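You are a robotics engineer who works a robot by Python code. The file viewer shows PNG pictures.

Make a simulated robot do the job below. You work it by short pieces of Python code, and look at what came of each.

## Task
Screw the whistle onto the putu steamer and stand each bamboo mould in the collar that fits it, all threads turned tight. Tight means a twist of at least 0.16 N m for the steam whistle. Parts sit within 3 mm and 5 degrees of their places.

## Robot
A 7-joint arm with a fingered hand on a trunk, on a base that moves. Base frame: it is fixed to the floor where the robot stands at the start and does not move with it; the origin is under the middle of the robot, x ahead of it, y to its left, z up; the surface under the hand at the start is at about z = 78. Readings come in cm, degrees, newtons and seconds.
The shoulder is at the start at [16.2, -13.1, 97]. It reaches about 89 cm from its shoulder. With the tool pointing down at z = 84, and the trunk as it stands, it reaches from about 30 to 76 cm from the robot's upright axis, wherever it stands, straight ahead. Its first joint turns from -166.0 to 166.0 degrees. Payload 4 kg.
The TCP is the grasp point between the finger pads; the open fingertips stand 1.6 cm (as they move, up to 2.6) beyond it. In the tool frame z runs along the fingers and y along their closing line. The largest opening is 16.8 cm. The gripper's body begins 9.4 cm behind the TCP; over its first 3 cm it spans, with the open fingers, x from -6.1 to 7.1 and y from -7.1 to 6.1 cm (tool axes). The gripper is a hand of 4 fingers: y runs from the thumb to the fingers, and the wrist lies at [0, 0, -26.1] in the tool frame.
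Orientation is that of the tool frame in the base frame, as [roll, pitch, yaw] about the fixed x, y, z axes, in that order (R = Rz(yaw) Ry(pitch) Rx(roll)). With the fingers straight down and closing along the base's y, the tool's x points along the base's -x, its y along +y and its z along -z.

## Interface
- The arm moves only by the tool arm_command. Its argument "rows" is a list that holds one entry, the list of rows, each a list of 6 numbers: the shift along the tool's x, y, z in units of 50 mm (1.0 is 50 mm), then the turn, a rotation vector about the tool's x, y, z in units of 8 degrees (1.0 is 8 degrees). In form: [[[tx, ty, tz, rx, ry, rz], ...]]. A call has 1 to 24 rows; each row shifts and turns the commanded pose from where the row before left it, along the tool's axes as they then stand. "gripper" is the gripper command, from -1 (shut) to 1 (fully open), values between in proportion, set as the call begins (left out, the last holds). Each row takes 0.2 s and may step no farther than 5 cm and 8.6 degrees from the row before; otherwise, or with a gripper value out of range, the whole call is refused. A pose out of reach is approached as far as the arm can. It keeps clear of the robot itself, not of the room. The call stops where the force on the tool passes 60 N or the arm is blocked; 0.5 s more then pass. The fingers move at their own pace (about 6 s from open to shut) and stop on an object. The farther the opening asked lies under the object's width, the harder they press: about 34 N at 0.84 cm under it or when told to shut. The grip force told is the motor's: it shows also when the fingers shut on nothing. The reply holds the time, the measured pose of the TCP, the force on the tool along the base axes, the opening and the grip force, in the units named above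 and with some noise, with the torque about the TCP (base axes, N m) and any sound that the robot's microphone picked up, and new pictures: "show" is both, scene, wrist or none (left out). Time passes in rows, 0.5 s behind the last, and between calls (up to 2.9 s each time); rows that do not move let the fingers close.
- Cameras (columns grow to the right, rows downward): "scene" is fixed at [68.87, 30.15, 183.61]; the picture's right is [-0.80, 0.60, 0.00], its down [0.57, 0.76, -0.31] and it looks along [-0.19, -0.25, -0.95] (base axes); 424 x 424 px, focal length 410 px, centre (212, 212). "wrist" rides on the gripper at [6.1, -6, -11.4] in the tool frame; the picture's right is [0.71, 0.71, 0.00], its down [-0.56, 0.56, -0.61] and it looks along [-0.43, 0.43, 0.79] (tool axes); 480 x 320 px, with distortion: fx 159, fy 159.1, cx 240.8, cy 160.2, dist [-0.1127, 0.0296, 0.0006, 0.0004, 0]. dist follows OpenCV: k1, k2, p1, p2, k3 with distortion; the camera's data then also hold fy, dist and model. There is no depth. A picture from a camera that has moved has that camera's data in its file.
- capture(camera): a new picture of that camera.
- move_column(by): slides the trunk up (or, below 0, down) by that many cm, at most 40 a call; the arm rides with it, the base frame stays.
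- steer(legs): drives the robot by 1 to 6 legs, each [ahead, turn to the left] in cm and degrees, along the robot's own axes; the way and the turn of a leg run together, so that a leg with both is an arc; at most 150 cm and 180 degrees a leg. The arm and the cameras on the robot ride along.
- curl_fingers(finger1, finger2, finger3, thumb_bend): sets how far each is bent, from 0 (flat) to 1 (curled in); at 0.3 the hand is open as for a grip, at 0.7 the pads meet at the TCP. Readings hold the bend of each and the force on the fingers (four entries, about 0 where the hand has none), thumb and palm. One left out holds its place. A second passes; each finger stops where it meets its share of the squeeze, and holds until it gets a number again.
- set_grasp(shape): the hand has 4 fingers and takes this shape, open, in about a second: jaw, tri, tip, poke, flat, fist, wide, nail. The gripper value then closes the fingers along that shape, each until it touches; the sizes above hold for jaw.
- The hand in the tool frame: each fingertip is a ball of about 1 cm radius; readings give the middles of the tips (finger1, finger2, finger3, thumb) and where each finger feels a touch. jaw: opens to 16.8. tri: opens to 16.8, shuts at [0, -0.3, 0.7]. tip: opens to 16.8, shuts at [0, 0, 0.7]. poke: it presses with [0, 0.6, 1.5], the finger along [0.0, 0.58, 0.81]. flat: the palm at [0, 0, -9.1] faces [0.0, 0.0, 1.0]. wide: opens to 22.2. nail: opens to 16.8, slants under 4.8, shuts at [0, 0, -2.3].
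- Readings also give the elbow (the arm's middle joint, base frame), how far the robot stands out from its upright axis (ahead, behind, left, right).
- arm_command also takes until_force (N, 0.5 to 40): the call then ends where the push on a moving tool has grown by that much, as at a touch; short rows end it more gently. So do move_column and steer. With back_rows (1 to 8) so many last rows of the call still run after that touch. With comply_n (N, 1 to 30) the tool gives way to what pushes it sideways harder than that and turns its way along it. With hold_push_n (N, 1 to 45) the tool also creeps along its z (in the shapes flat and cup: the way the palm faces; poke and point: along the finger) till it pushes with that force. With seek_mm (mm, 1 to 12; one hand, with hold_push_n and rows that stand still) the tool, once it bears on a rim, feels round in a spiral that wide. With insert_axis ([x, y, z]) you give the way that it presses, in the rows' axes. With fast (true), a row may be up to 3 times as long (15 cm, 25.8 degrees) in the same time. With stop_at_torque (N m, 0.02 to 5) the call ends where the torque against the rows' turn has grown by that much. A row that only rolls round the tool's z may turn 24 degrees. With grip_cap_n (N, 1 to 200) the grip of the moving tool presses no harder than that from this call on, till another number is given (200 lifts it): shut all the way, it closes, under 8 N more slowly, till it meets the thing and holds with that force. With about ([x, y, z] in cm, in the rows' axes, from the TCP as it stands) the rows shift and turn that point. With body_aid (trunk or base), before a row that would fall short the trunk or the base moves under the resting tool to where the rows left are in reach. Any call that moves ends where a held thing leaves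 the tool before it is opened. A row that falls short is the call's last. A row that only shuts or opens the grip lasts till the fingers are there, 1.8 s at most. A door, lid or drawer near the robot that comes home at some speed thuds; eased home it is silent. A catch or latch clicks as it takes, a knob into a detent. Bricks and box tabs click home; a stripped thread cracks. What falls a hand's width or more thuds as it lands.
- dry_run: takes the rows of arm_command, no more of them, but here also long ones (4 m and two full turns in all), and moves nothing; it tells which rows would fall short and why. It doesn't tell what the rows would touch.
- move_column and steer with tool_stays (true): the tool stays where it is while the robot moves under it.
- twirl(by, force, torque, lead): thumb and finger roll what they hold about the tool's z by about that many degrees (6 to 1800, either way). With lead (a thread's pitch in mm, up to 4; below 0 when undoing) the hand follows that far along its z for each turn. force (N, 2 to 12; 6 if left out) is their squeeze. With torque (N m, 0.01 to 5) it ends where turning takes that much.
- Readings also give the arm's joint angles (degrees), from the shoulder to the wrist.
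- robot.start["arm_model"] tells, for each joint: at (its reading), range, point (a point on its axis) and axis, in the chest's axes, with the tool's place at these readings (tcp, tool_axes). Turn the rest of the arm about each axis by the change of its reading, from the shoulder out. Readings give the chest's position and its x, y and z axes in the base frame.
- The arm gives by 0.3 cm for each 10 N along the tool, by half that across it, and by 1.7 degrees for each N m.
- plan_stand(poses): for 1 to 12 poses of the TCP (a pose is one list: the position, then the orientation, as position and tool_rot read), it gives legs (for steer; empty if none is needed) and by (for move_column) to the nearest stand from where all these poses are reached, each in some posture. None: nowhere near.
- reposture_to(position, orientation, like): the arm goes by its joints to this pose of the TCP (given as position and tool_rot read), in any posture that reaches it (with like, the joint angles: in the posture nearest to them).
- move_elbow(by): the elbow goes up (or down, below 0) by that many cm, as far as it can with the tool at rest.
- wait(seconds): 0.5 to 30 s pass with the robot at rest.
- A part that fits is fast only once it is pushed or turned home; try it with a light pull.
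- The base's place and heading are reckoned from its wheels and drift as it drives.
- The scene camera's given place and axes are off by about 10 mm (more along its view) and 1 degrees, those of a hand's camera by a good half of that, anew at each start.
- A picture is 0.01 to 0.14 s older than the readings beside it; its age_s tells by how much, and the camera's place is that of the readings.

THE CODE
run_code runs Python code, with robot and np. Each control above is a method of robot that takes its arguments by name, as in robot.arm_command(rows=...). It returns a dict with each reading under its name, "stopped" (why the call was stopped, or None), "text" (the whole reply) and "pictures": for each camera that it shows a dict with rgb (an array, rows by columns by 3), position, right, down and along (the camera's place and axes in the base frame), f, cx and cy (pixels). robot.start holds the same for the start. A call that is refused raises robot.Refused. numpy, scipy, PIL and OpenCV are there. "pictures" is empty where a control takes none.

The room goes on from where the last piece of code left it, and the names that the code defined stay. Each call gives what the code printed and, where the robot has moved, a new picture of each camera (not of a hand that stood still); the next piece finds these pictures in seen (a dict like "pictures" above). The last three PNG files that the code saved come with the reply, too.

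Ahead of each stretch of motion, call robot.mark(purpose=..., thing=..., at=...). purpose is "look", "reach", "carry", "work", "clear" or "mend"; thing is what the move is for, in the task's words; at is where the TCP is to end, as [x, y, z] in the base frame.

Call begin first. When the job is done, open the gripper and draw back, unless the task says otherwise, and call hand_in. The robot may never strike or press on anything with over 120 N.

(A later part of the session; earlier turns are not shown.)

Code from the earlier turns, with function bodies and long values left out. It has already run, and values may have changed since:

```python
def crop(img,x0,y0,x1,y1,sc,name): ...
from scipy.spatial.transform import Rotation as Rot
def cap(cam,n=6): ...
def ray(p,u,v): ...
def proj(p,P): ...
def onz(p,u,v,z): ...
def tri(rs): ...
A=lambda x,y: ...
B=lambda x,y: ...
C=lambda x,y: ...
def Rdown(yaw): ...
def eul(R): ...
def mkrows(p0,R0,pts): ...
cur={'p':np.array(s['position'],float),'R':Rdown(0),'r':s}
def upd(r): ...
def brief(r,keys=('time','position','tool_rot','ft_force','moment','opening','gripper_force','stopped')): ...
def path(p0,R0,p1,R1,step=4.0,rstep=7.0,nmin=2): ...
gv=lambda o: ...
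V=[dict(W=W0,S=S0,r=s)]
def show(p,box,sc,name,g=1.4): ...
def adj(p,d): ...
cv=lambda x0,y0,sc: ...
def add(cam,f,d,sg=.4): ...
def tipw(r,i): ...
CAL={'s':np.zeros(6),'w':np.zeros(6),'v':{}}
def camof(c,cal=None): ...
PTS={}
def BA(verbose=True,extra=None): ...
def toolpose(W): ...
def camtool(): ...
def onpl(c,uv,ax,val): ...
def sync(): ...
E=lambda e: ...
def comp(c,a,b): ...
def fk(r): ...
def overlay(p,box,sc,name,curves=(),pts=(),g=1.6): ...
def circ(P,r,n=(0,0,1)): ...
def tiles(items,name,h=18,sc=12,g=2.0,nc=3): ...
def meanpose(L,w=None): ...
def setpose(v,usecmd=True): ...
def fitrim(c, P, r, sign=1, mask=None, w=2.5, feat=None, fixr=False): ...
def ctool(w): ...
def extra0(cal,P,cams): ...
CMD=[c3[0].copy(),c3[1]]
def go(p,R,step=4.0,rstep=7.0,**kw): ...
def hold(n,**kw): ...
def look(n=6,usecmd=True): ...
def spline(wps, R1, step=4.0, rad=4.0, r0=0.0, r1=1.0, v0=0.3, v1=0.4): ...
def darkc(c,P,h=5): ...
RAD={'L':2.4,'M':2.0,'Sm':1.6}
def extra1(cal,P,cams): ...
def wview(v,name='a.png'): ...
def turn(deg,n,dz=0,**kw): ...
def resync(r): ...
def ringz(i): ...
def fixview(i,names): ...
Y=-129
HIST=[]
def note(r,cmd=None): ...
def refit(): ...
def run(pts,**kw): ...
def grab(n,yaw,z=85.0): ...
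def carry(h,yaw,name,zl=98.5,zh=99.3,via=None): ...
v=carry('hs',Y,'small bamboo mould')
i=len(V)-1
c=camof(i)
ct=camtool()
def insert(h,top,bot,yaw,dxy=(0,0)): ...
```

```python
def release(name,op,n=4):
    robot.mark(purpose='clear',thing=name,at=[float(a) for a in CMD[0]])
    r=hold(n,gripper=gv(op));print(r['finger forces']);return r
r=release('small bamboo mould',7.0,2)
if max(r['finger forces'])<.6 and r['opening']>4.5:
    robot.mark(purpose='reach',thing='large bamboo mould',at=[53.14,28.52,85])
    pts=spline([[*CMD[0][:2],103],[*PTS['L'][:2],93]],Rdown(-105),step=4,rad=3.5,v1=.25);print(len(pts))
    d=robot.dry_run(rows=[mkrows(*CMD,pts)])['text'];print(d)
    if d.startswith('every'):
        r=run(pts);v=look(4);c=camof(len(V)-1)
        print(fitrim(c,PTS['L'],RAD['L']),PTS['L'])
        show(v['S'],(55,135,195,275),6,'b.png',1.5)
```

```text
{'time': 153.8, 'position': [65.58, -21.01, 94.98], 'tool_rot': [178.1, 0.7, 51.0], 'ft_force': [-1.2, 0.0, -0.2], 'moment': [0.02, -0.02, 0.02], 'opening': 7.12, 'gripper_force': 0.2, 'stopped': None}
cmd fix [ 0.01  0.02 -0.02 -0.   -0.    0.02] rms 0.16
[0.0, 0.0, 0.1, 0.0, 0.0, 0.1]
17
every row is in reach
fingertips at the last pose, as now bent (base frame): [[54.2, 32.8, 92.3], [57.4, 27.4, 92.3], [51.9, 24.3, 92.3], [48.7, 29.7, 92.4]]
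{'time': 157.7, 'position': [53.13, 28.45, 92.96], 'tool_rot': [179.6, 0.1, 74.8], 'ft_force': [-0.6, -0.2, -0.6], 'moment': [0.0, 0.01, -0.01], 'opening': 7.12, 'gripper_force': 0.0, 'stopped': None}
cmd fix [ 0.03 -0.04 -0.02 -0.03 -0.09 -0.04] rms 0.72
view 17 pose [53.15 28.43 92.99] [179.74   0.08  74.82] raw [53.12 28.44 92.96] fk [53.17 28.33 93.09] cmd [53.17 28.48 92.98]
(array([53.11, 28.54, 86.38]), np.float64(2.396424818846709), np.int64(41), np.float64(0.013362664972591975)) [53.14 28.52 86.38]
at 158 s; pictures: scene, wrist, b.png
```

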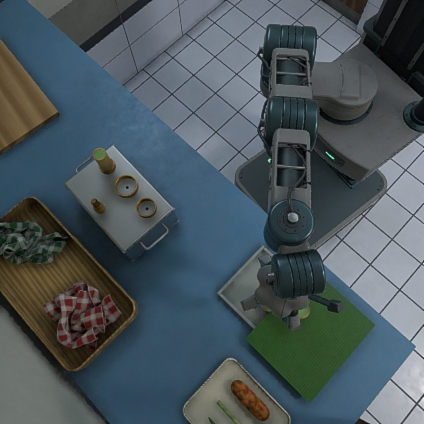

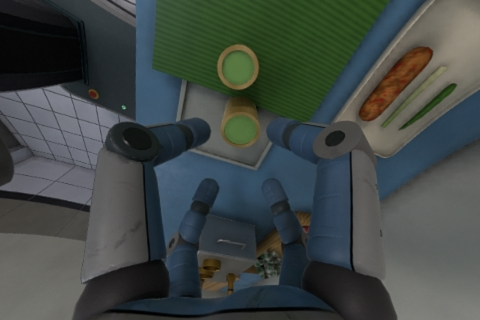

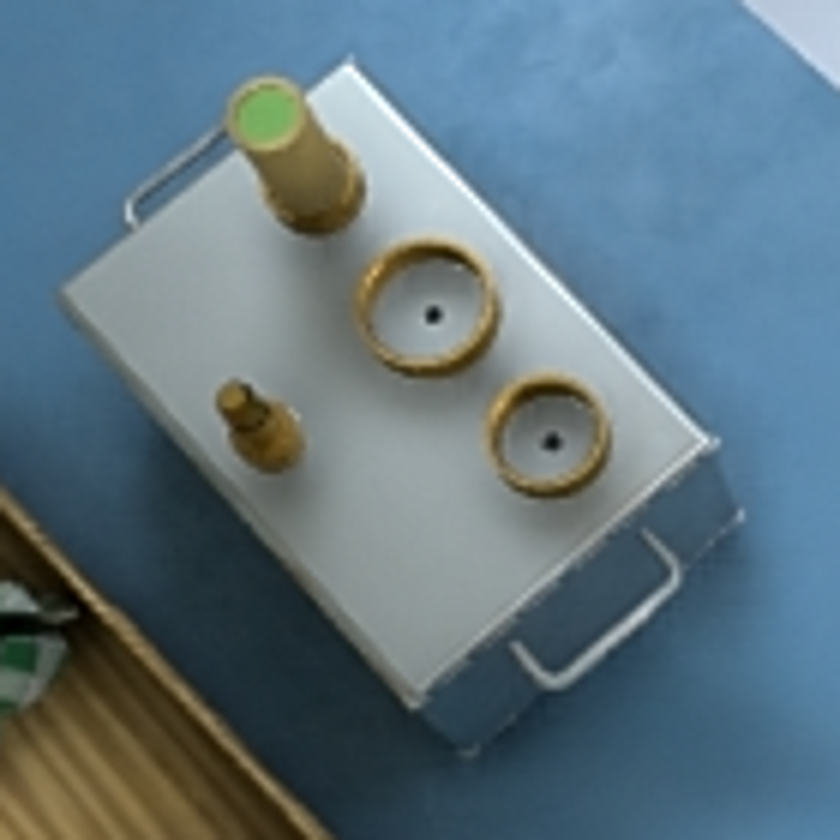

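```python
grab('L',-105)
ff=cur['r']['finger forces']
if min(ff[0],ff[1],ff[2],ff[4])>4:
    v=carry('hl',Y,'large bamboo mould');i=len(V)-1;c=camof(i);ct=camtool()
    overlay(v['W'],(195,90,285,210),9,'b.png',[proj(ct,circ([0,0,a],2.4)) for a in(-1.42,6.05)]+[proj(c,circ([*PTS['hl'][:2],90.6],a)) for a in(2.5,2.82)])
```

```text
{'time': 159.2, 'position': [53.09, 28.44, 85.06], 'tool_rot': [-179.9, -0.1, 75.1], 'ft_force': [-0.4, 0.0, 0.0], 'moment': [-0.03, 0.01, -0.01], 'opening': 7.12, 'gripper_force': 0.1, 'stopped': None}
cmd fix [-0.02 -0.02  0.04  0.04  0.01  0.03] rms 0.74
view 18 pose [53.12 28.47 85.03] [-179.92   -0.06   75.15] raw [53.09 28.51 84.86] fk [53.19 28.43 85.14] cmd [53.13 28.5  85.04]
in tool [ 0.02 -0.05 -1.35] 2.4057034661199244 48
{'time': 161.3, 'position': [53.07, 28.44, 85.04], 'tool_rot': [-179.9, -0.1, 75.2], 'ft_force': [0.4, 0.7, 0.8], 'moment': [0.04, 0.0, 0.0], 'opening': 4.64, 'gripper_force': 13.9, 'stopped': None}
cmd fix [-0.02 -0.02  0.    0.    0.01  0.03] rms 0.74
[12.7, 11.9, 12.6, 0.0, 11.5, 0.1] [[3.01, -0.03, 0.6], [0.0, 3.01, 0.61], [-3.04, -0.07, 0.55], [0.0, -3.13, 0.47]] [[2.35, -0.13, 0.63], [0.07, 2.43, 0.54], [-2.34, 0.06, 0.64], [-0.1, -2.4, 0.55]]
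view 19 pose [53.1  28.45 85.  ] [-179.9    -0.04   75.19] raw [53.07 28.51 84.84] fk [53.14 28.38 85.04] cmd [53.11 28.48 85.04]
17
{'time': 165.2, 'position': [64.76, -13.31, 99.25], 'tool_rot': [179.8, -0.4, 51.2], 'ft_force': [-0.3, -0.6, -0.9], 'moment': [0.0, 0.02, 0.03], 'opening': 4.64, 'gripper_force': 14.0, 'stopped': None}
cmd fix [-0.02  0.02 -0.01  0.02 -0.07  0.02] rms 0.87
[12.6, 11.9, 12.8, 0.1, 11.7, 0.0] [[3.01, -0.03, 0.6], [0.0, 3.01, 0.61], [-3.04, -0.07, 0.55], [0.0, -3.13, 0.47]] [54.1, -51.6, 42.8, 47.2, -16.4, 89.6, 52.7]
view 20 pose [ 64.78 -13.44  99.25] [179.83  -0.26  51.16] raw [ 64.83 -13.35  99.17] fk [ 64.72 -13.54  99.28] cmd [ 64.81 -13.52  99.29]
at 165 s; pictures: scene, wrist, a.png, b.png
```

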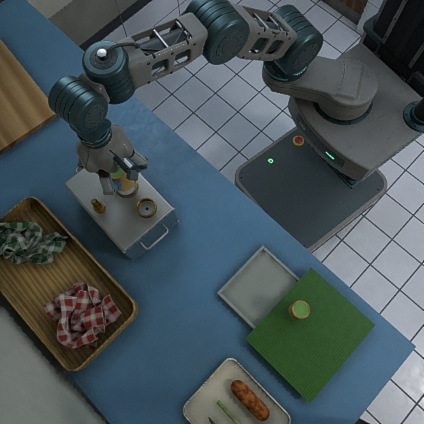

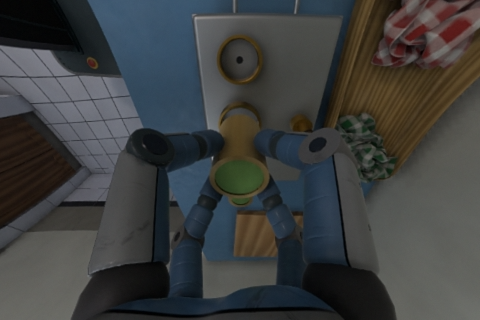

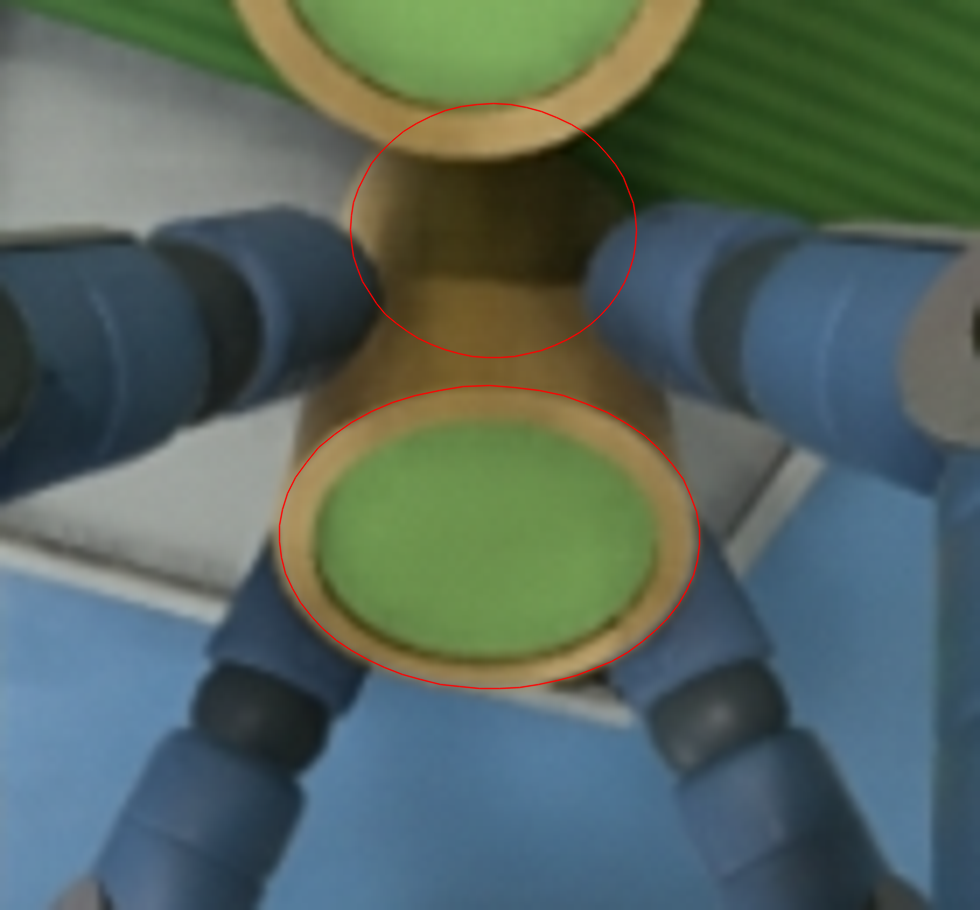

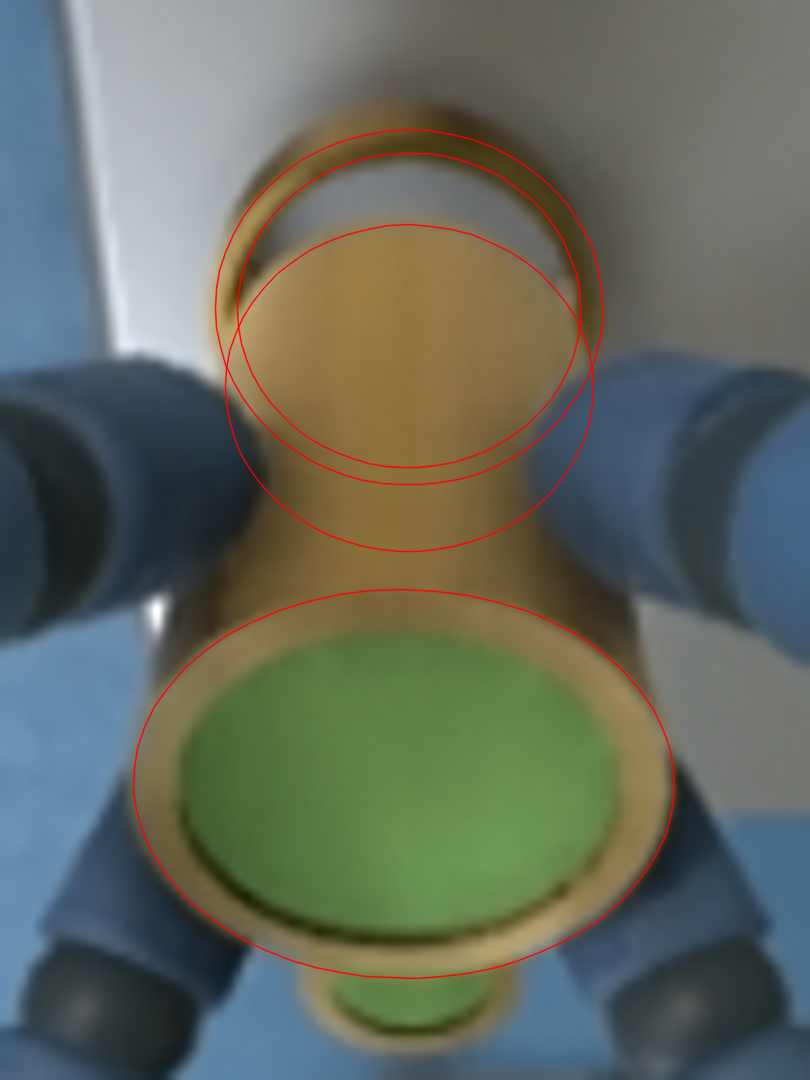

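```python
insert('hl',[-.02,-.02,-1.4],[0,-.08,6.1],Y)
```

```text
axis [-0.  0. -1.]
{'time': 167.7, 'position': [65.01, -13.39, 96.65], 'tool_rot': [179.6, -0.3, 51.2], 'ft_force': [-0.8, -0.5, 0.4], 'moment': [-0.02, -0.01, -0.01], 'opening': 4.59, 'gripper_force': 14.6, 'stopped': "stopped in row 10: the force on the tool changed by as much as was asked; the commanded pose now lies on the row's line, as far along as the tool got"}
foot [ 64.9  -13.33  90.55] [13.3, 12.0, 13.5, 0.0, 11.6, 0.1]
view 21 pose [ 64.92 -13.38  96.64] [179.6   -0.23  51.19] raw [ 64.95 -13.39  96.61] fk [ 64.81 -13.36  96.65] cmd [ 64.91 -13.37  96.65]
at 168 s; pictures: scene, wrist, a.png
```

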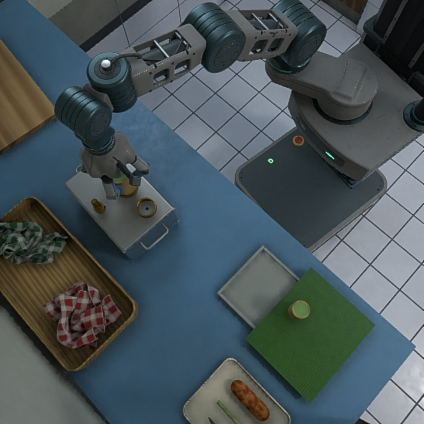

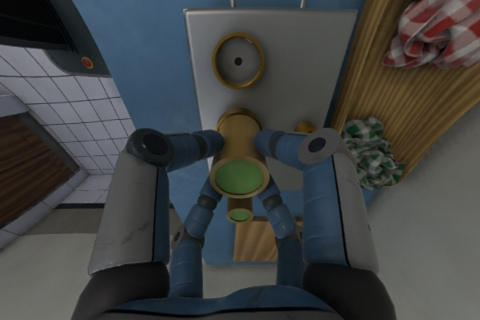

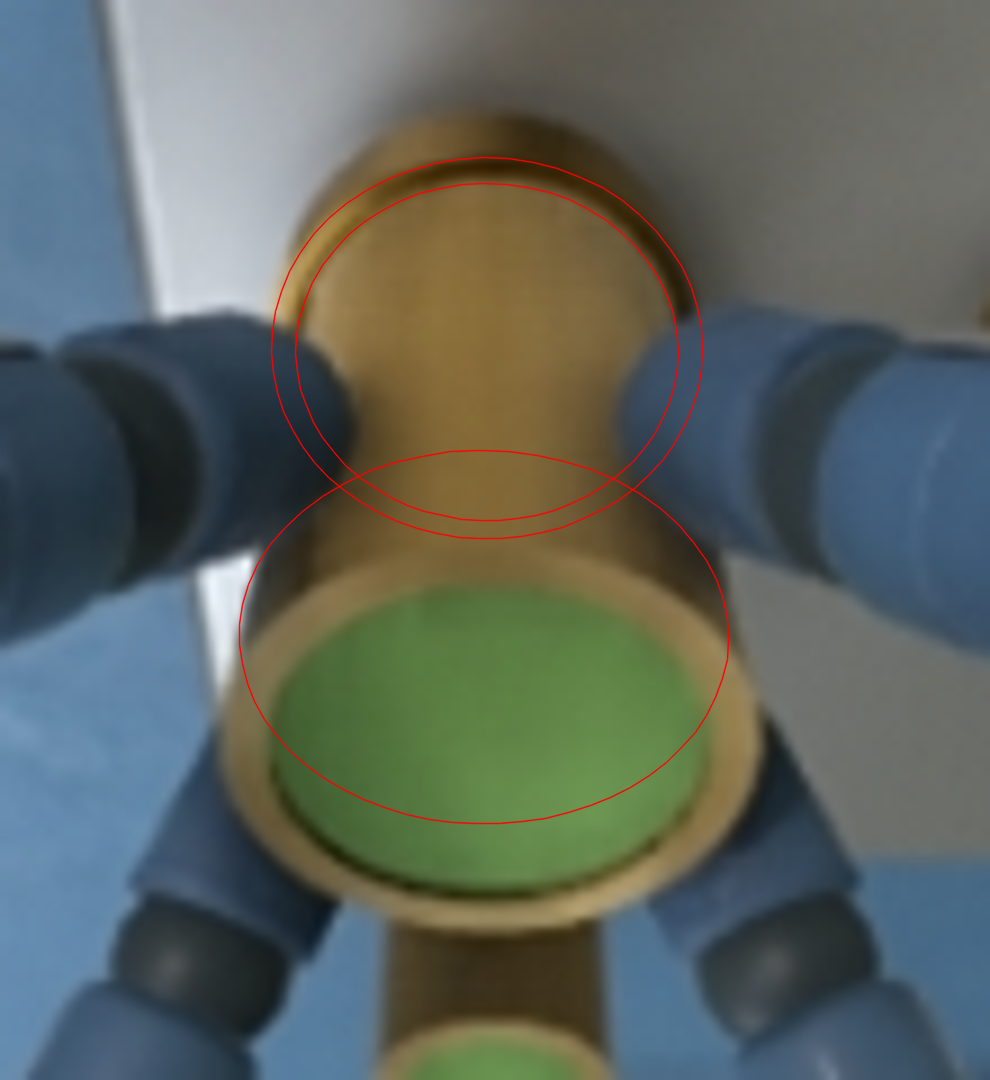

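```python
p=CMD[0].copy();R=CMD[1];d=np.array([-.06,-.2,0])
pts=[(p+d*.5+[0,0,.08],R),(p+d+[0,0,.08],R),(p+d+[0,0,.04],R)]+[(p+d-[0,0,z],R) for z in np.arange(.1,2.0,.2)]
r=run(pts,until_force=3);print('foot',CMD[0]+CMD[1].apply([0,-.08,6.1]),r['finger forces'])
v=look(5);c=camof(len(V)-1)
overlay(v['W'],(185,95,295,215),9,'a.png',[proj(c,circ([*PTS['hl'][:2],96.5],2.4))]+[proj(c,circ([*PTS['hl'][:2],90.6],2.4+a)) for a in(.1,.42)])
```

```text
{'time': 170.7, 'position': [64.83, -13.71, 95.11], 'tool_rot': [179.6, 0.3, 51.2], 'ft_force': [0.3, 0.8, 0.2], 'moment': [-0.01, -0.01, -0.01], 'opening': 4.56, 'gripper_force': 14.1, 'stopped': "stopped in row 12: the force on the tool changed by as much as was asked; the commanded pose now lies on the row's line, as far along as the tool got"}
foot [ 64.77 -13.66  89.04] [14.1, 12.0, 13.8, 0.1, 11.2, 0.0]
view 22 pose [ 64.8  -13.64  95.13] [179.59   0.19  51.18] raw [ 64.76 -13.56  95.1 ] fk [ 64.8  -13.61  95.17] cmd [ 64.81 -13.66  95.14]
at 171 s; pictures: scene, wrist, a.png
```

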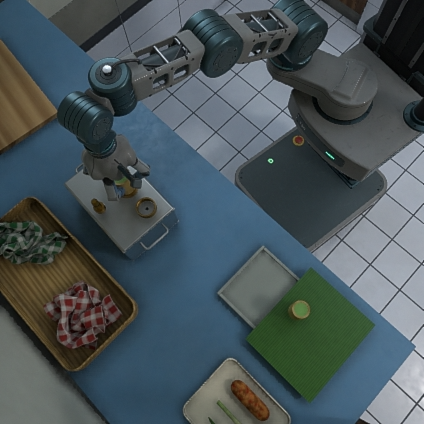

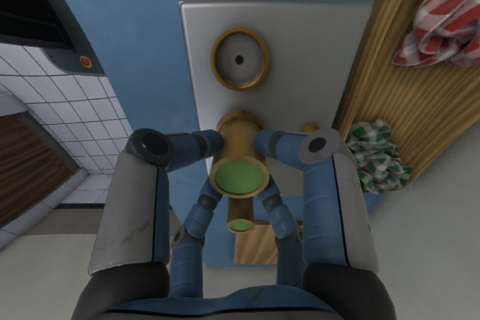

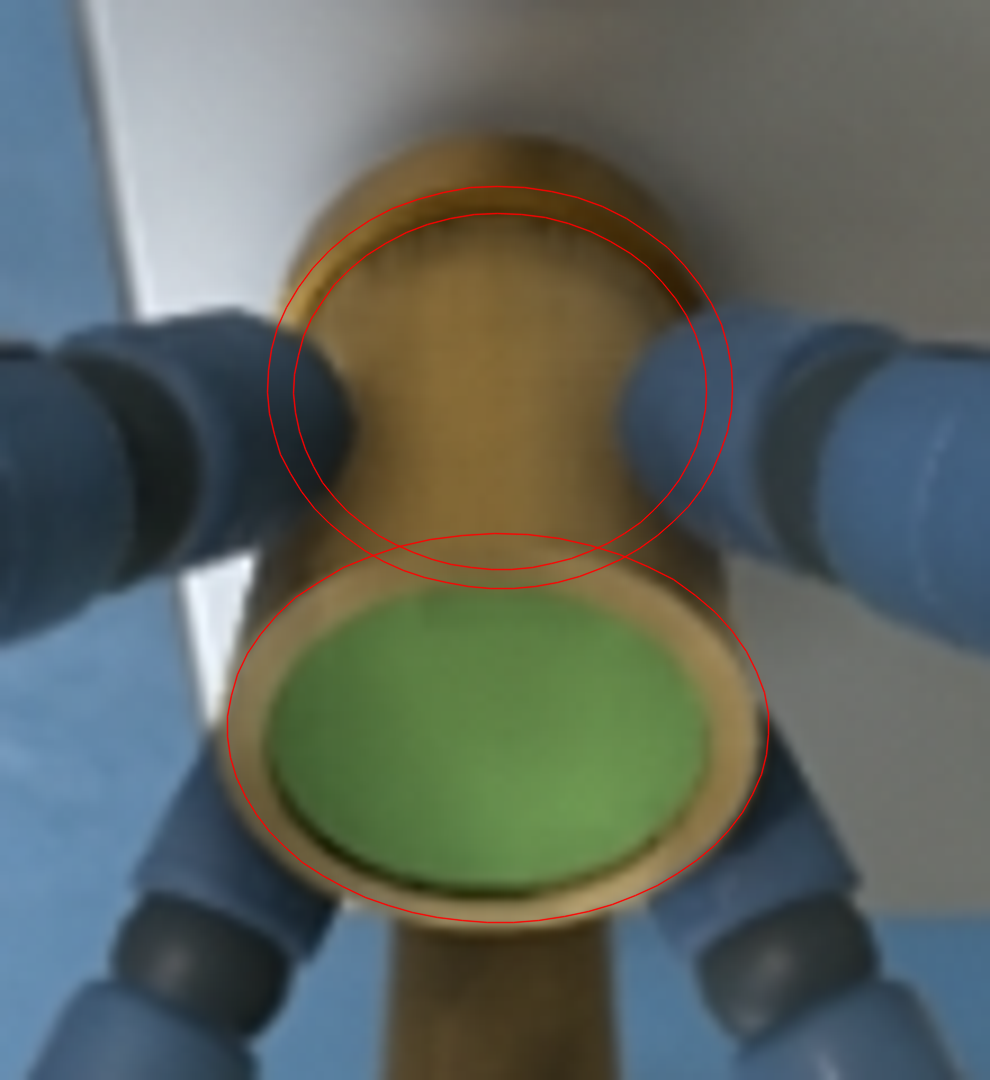

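```python
r=release('large bamboo mould',7.0,2)
if max(r['finger forces'])<.6 and r['opening']>6:
    robot.mark(purpose='reach',thing='middle bamboo mould',at=[49.67,34.4,85])
    pts=spline([[*CMD[0][:2],103],[*PTS['M'][:2],92]],Rdown(Y),step=4,rad=3.5,v1=.25);print(len(pts))
    d=robot.dry_run(rows=[mkrows(*CMD,pts)])['text'];print(d)
    if d.startswith('every'):
        r=run(pts);v=look(4);c=camof(len(V)-1)
        P=fitrim(c,PTS['M'],RAD['M']);print(P,PTS['M'])
        show(v['S'],(55,135,195,275),6,'c.png',1.5)
        if np.linalg.norm(P[0]-PTS['M'])<.4:
            grab('M',Y)
            ff=cur['r']['finger forces']
            if min(ff[0],ff[1],ff[2],ff[4])>4:
                v=carry('hm',Y,'middle bamboo mould',zl=99,zh=98.0);i=len(V)-1;c=camof(i);ct=camtool()
                overlay(v['W'],(195,90,285,210),9,'b.png',[proj(ct,circ([0,0,a],2.0)) for a in(-1.42,6.05)]+[proj(c,circ([*PTS['hm'][:2],90.6],a)) for a in(2.1,2.42)])
```

```text
{'time': 172.1, 'position': [64.83, -13.72, 95.1], 'tool_rot': [179.6, 0.3, 51.2], 'ft_force': [0.7, -0.6, -0.2], 'moment': [0.04, -0.02, 0.0], 'opening': 6.99, 'gripper_force': 0.1, 'stopped': None}
cmd fix [-0.01 -0.01 -0.03 -0.01  0.05 -0.  ] rms 0.2
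[0.1, 0.0, 0.0, 0.0, 0.0, 0.1]
17
every row is in reach
fingertips at the last pose, as now bent (base frame): [[52.6, 37.9, 91.4], [53.2, 31.7, 91.5], [46.9, 30.9, 91.3], [46.3, 37.3, 91.4]]
{'time': 175.9, 'position': [49.87, 34.31, 91.92], 'tool_rot': [179.9, -0.1, 51.0], 'ft_force': [-0.1, -0.3, -0.4], 'moment': [-0.03, -0.01, -0.02], 'opening': 7.0, 'gripper_force': 0.0, 'stopped': None}
cmd fix [ 0.09  0.01 -0.05 -0.03 -0.04 -0.07] rms 0.39
view 23 pose [49.81 34.42 91.94] [179.94  -0.04  51.  ] raw [49.85 34.44 91.93] fk [49.8  34.5  91.94] cmd [49.76 34.42 91.95]
(array([49.57, 34.38, 86.35]), np.float64(2.0057150055945), np.int64(36), np.float64(0.010494654990250818)) [49.67 34.4  86.35]
{'time': 177.4, 'position': [49.68, 34.3, 85.12], 'tool_rot': [-180.0, -0.1, 51.1], 'ft_force': [0.5, -0.6, -0.5], 'moment': [0.0, -0.02, 0.01], 'opening': 7.0, 'gripper_force': 0.0, 'stopped': None}
cmd fix [ 0.   -0.02  0.04  0.03 -0.02  0.01] rms 0.46
view 24 pose [49.73 34.38 85.1 ] [179.99  -0.1   51.06] raw [49.88 34.49 85.17] fk [49.71 34.35 85.09] cmd [49.67 34.39 85.04]
in tool [ 0.   -0.16 -1.25] 2.003431502094359 40
{'time': 179.9, 'position': [49.7, 34.32, 85.1], 'tool_rot': [-180.0, -0.1, 51.1], 'ft_force': [-0.5, -1.0, -0.8], 'moment': [-0.02, 0.01, -0.02], 'opening': 3.36, 'gripper_force': 14.1, 'stopped': None}
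cmd fix [ 0.    0.    0.02  0.02 -0.02  0.01] rms 0.47
[13.1, 11.9, 13.4, 0.1, 13.6, 0.1] [[2.63, 0.01, 0.74], [-0.02, 2.81, 0.62], [-2.63, 0.02, 0.61], [0.08, -2.31, 0.57]] [[1.92, 0.08, 0.69], [-0.16, 2.2, 0.6], [-2.01, 0.03, 0.65], [0.09, -1.77, 0.63]]
view 25 pose [49.73 34.42 85.11] [179.99  -0.12  51.08] raw [49.9  34.51 85.15] fk [49.68 34.48 85.14] cmd [49.68 34.39 85.06]
17
{'time': 183.8, 'position': [63.95, -6.03, 97.98], 'tool_rot': [-180.0, 0.0, 51.1], 'ft_force': [0.0, -0.1, -1.3], 'moment': [0.0, 0.01, -0.02], 'opening': 3.33, 'gripper_force': 13.6, 'stopped': None}
cmd fix [-0.02  0.    0.    0.   -0.02 -0.  ] rms 0.47
[13.3, 12.5, 13.4, 0.0, 13.0, 0.0] [[2.63, 0.01, 0.74], [-0.02, 2.81, 0.62], [-2.63, 0.02, 0.61], [0.0, -2.4, 0.66]] [59.7, -69.1, 46.8, 42.8, -0.9, 90.2, 49.3]
view 26 pose [63.97 -5.99 97.98] [179.95  -0.05  51.07] raw [63.96 -6.   97.9 ] fk [63.93 -5.93 98.04] cmd [64.01 -5.99 98.  ]
at 184 s; pictures: scene, wrist, c.png, a.png, b.png
```

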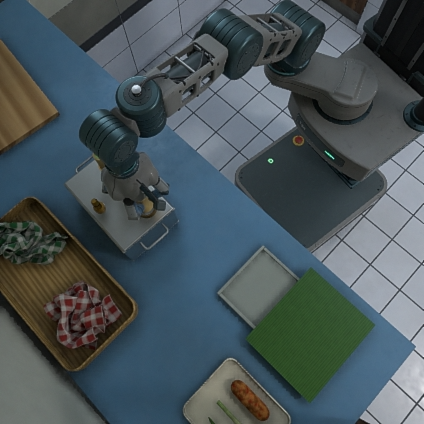

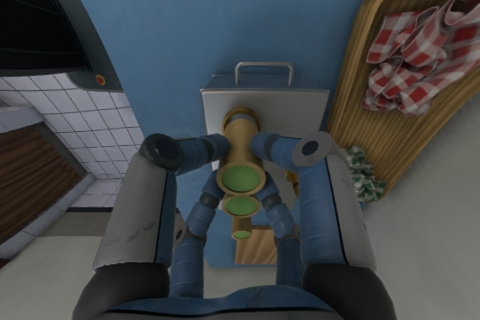

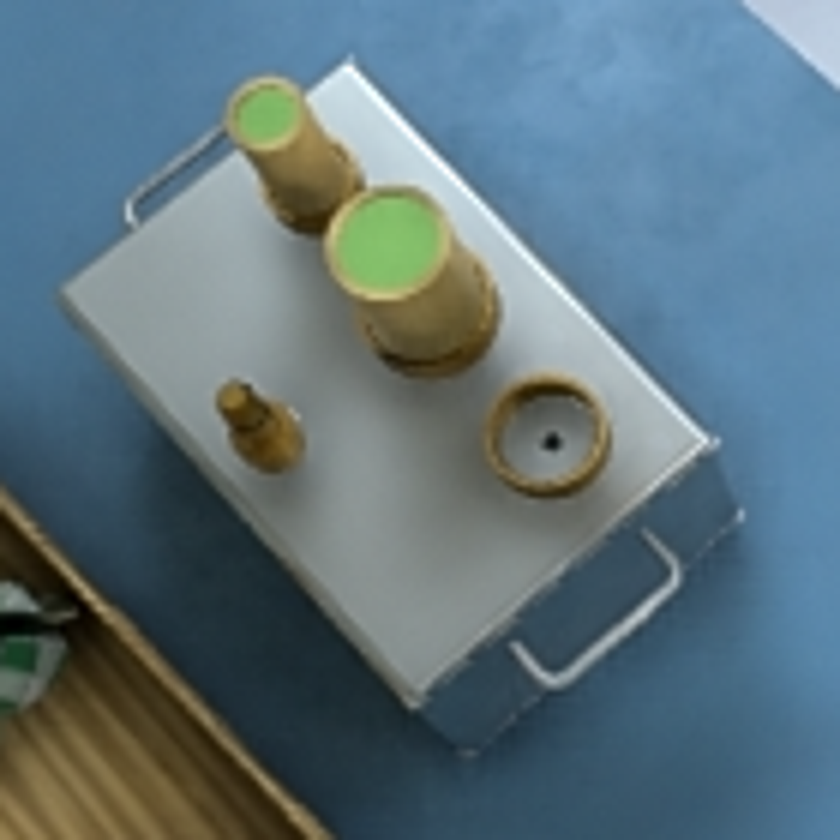

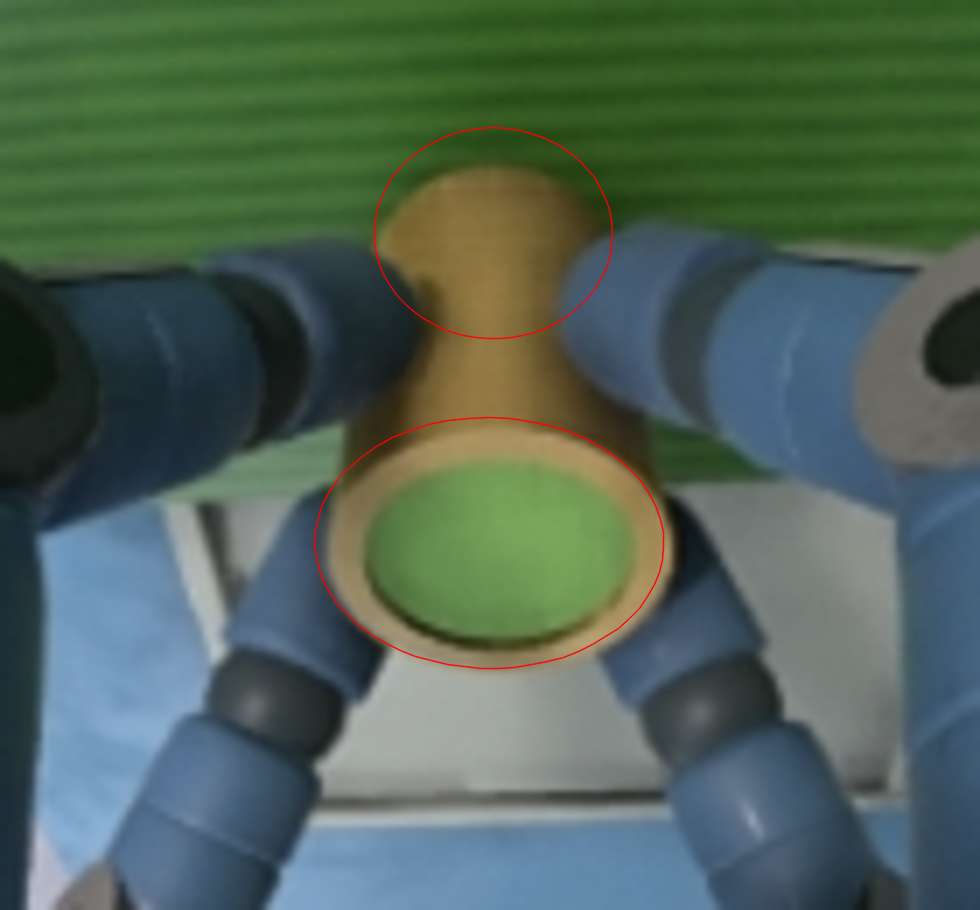

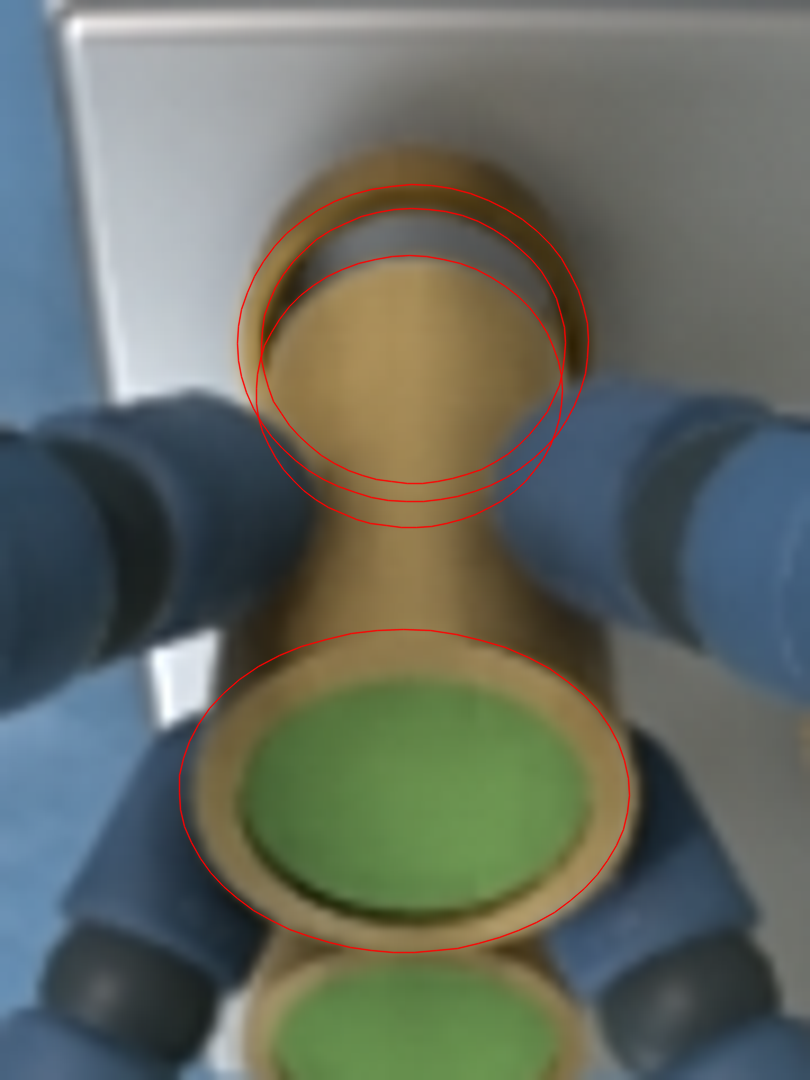

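```python
insert('hm',[-.03,.19,-1.28],[-.03,.09,6.2],Y)
```

```text
axis [-0.  0. -1.]
{'time': 187.7, 'position': [63.89, -5.9, 95.27], 'tool_rot': [179.4, -0.1, 51.1], 'ft_force': [0.7, -0.3, 1.1], 'moment': [-0.03, 0.05, -0.01], 'opening': 3.33, 'gripper_force': 14.1, 'stopped': "stopped in row 17: the force on the tool changed by as much as was asked; the commanded pose now lies on the row's line, as far along as the tool got"}
foot [63.98 -5.98 89.02] [13.3, 12.9, 13.2, 0.0, 12.8, 0.1]
view 27 pose [63.93 -5.87 95.2 ] [179.43  -0.03  51.08] raw [64.12 -5.9  95.13] fk [63.86 -5.83 95.17] cmd [63.88 -5.86 95.22]
at 188 s; pictures: scene, wrist, a.png
```

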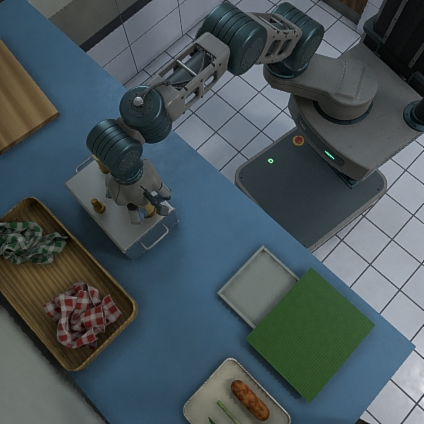

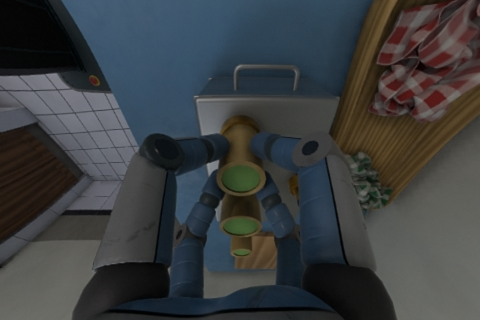

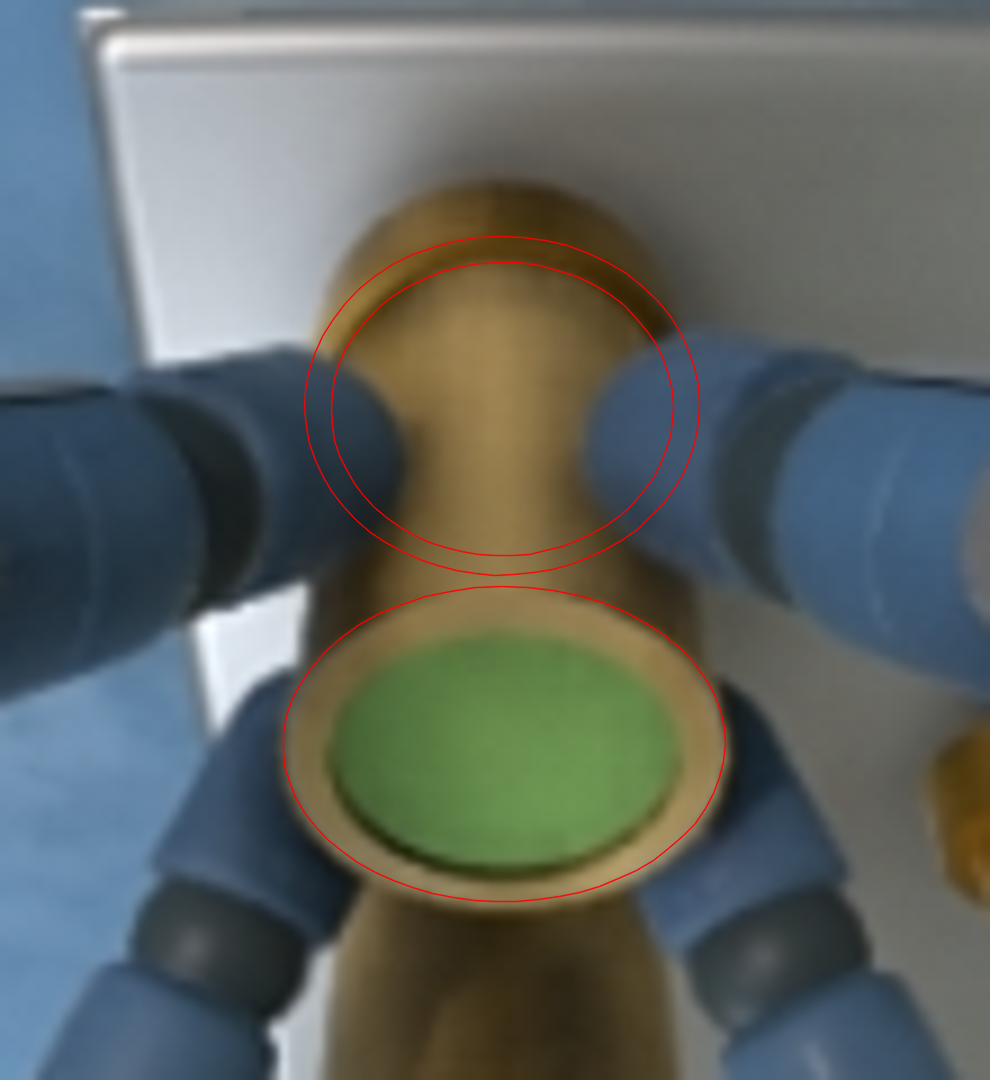

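```python
r=release('middle bamboo mould',7.0,2)
if max(r['finger forces'])<.6 and r['opening']>6:
    robot.mark(purpose='clear',thing='putu steamer',at=[52,-2,109])
    r=run(spline([[*CMD[0][:2],105],[52,-2,109]],Rdown(Y),step=3,rad=4),gripper=1)
    v=look(8);c=camof(len(V)-1);Sn=adj(v['S'],CAL['s'])
    tops=[([*PTS[h][:2],96.5],RAD[n]) for h,n in(('hs','Sm'),('hl','L'),('hm','M'))]
    for P,rr in tops:
        rs=[]
        for cam in(c,Sn):
            Q,r2,k,e=fitrim(cam,np.array(P)-[0,0,.05],rr-.42,feat=lambda im:im[...,1]-im[...,0]);rs.append(ray(cam,*proj(cam,Q)[0]))
        print(np.array(P),tri(rs))
    al=tops+[([*PTS['st'][:2],95.0],.52),([*PTS['st'][:2],89.0],1.3)]
    overlay(v['S'],(55,135,195,275),7,'a.png',[proj(Sn,circ(P,rr)) for P,rr in al],g=1.5)
    u=proj(c,[*PTS['hl'][:2],93])[0].astype(int)
    overlay(v['W'],(u[0]-60,u[1]-60,u[0]+60,u[1]+60),8,'b.png',[proj(c,circ(P,rr)) for P,rr in al])
    c=camof(16);overlay(V[16]['W'],(300,35,390,105),10,'c.png',[proj(c,circ(P,rr)) for P,rr in al[3:]])
```

```text
{'time': 189.0, 'position': [63.91, -5.9, 95.24], 'tool_rot': [179.4, -0.1, 51.1], 'ft_force': [-0.4, -0.5, -0.4], 'moment': [-0.01, -0.02, -0.02], 'opening': 6.96, 'gripper_force': 0.1, 'stopped': None}
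cmd fix [ 0.01 -0.02 -0.01  0.01 -0.02 -0.03] rms 0.16
[0.0, 0.0, 0.1, 0.0, 0.0, 0.1]
{'time': 191.5, 'position': [51.98, -1.97, 109.1], 'tool_rot': [179.8, -0.2, 50.9], 'ft_force': [-0.9, -0.5, 0.6], 'moment': [0.01, -0.01, 0.0], 'opening': 16.77, 'gripper_force': 0.0, 'stopped': None}
cmd fix [-0.01  0.02 -0.    0.01 -0.1  -0.01] rms 0.51
view 28 pose [ 52.01  -1.97 109.02] [179.81  -0.17  51.02] raw [ 52.    -2.01 109.  ] fk [ 52.06  -1.91 108.97] cmd [ 51.99  -1.98 109.  ]
[ 65.59 -21.12  96.5 ] (array([ 65.61, -21.04,  96.52]), [0.059535549128073656, 0.05953554912807168])
[ 64.83 -13.54  96.5 ] (array([ 64.8 , -13.7 ,  96.39]), [0.03947055390717186, 0.0394705539071728])
[64.03 -5.99 96.5 ] (array([64.13, -6.11, 96.34]), [0.022544963195513554, 0.022544963195512857])
at 191 s; pictures: scene, wrist, a.png, b.png, c.png
```

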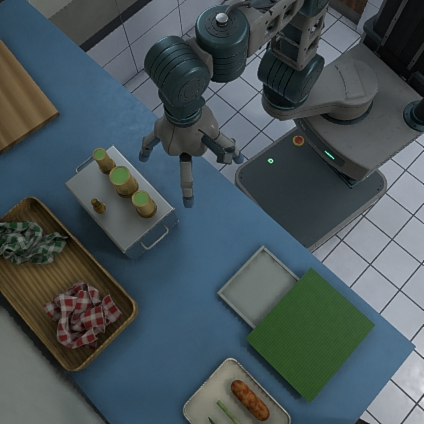

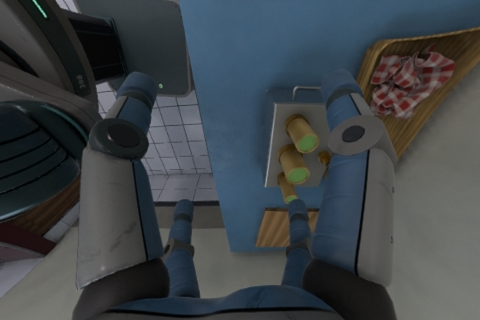

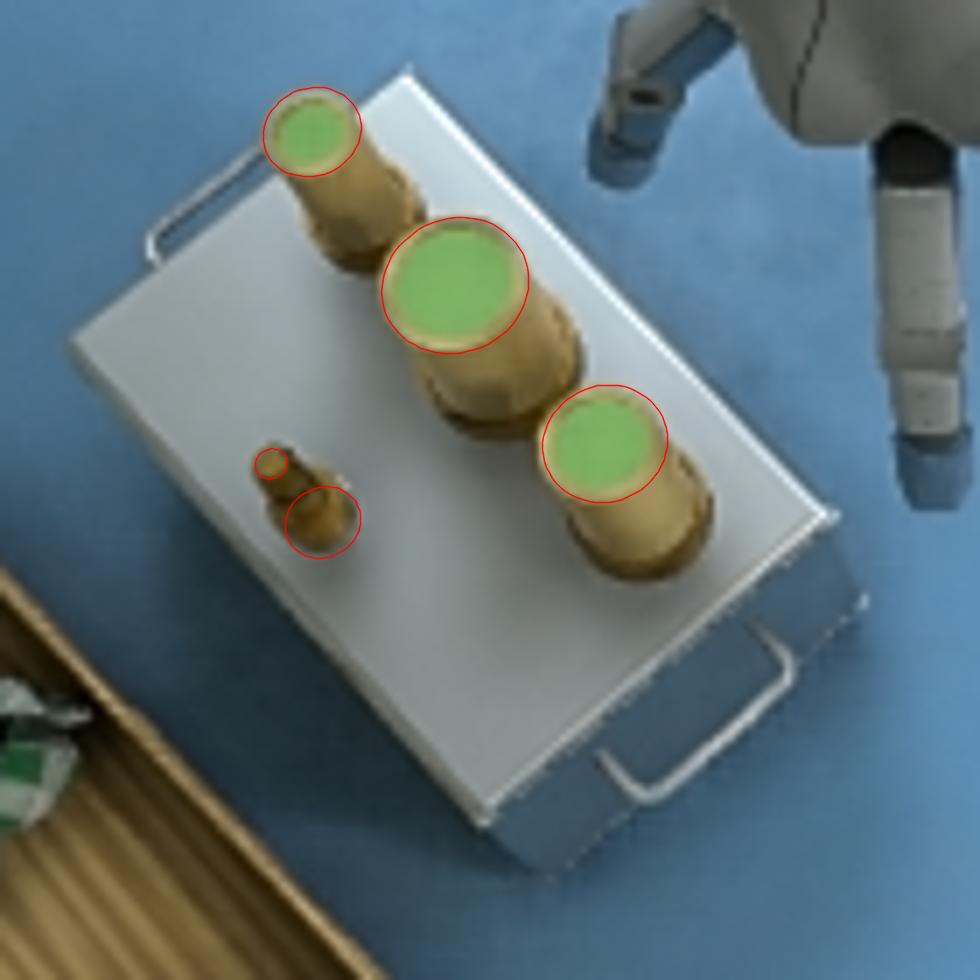

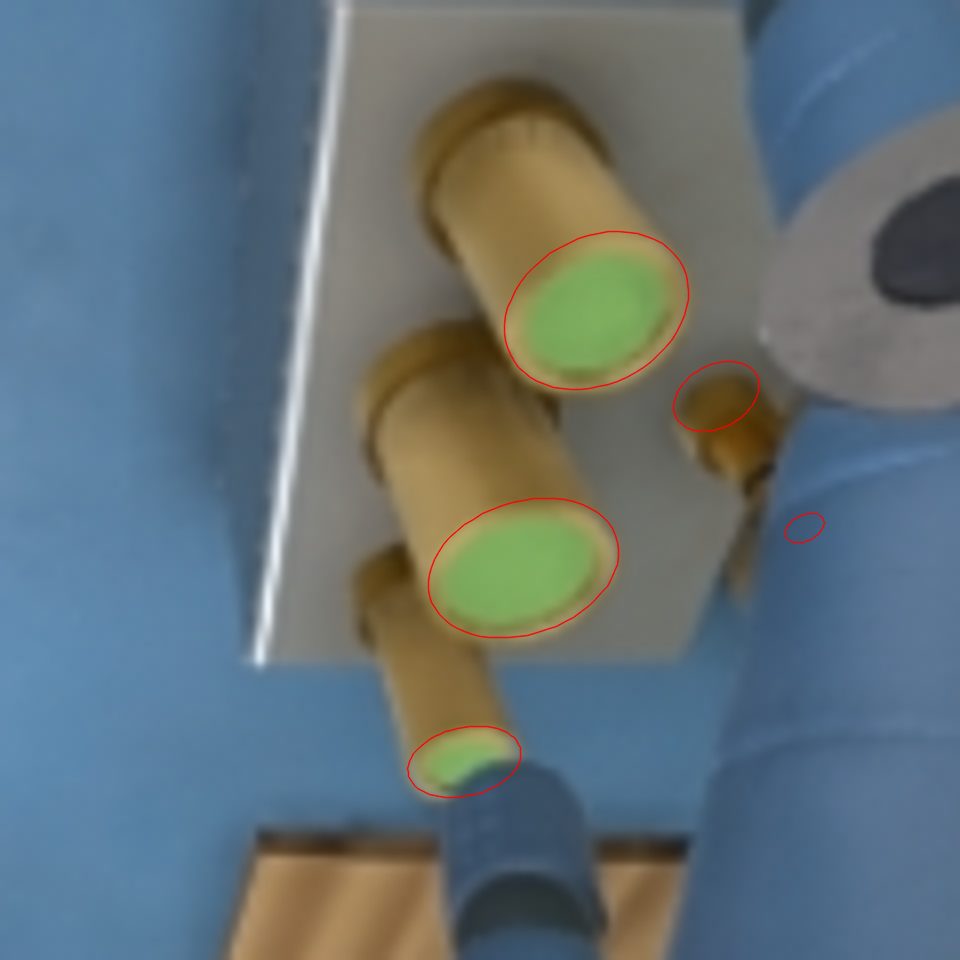

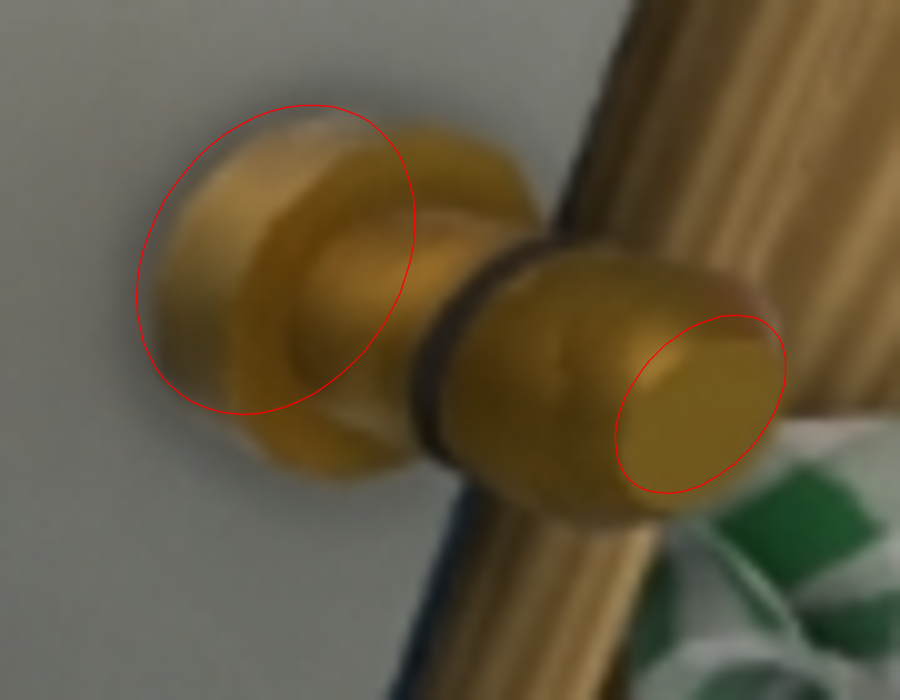

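Request:
hand_in()

```text
Handed in.
```

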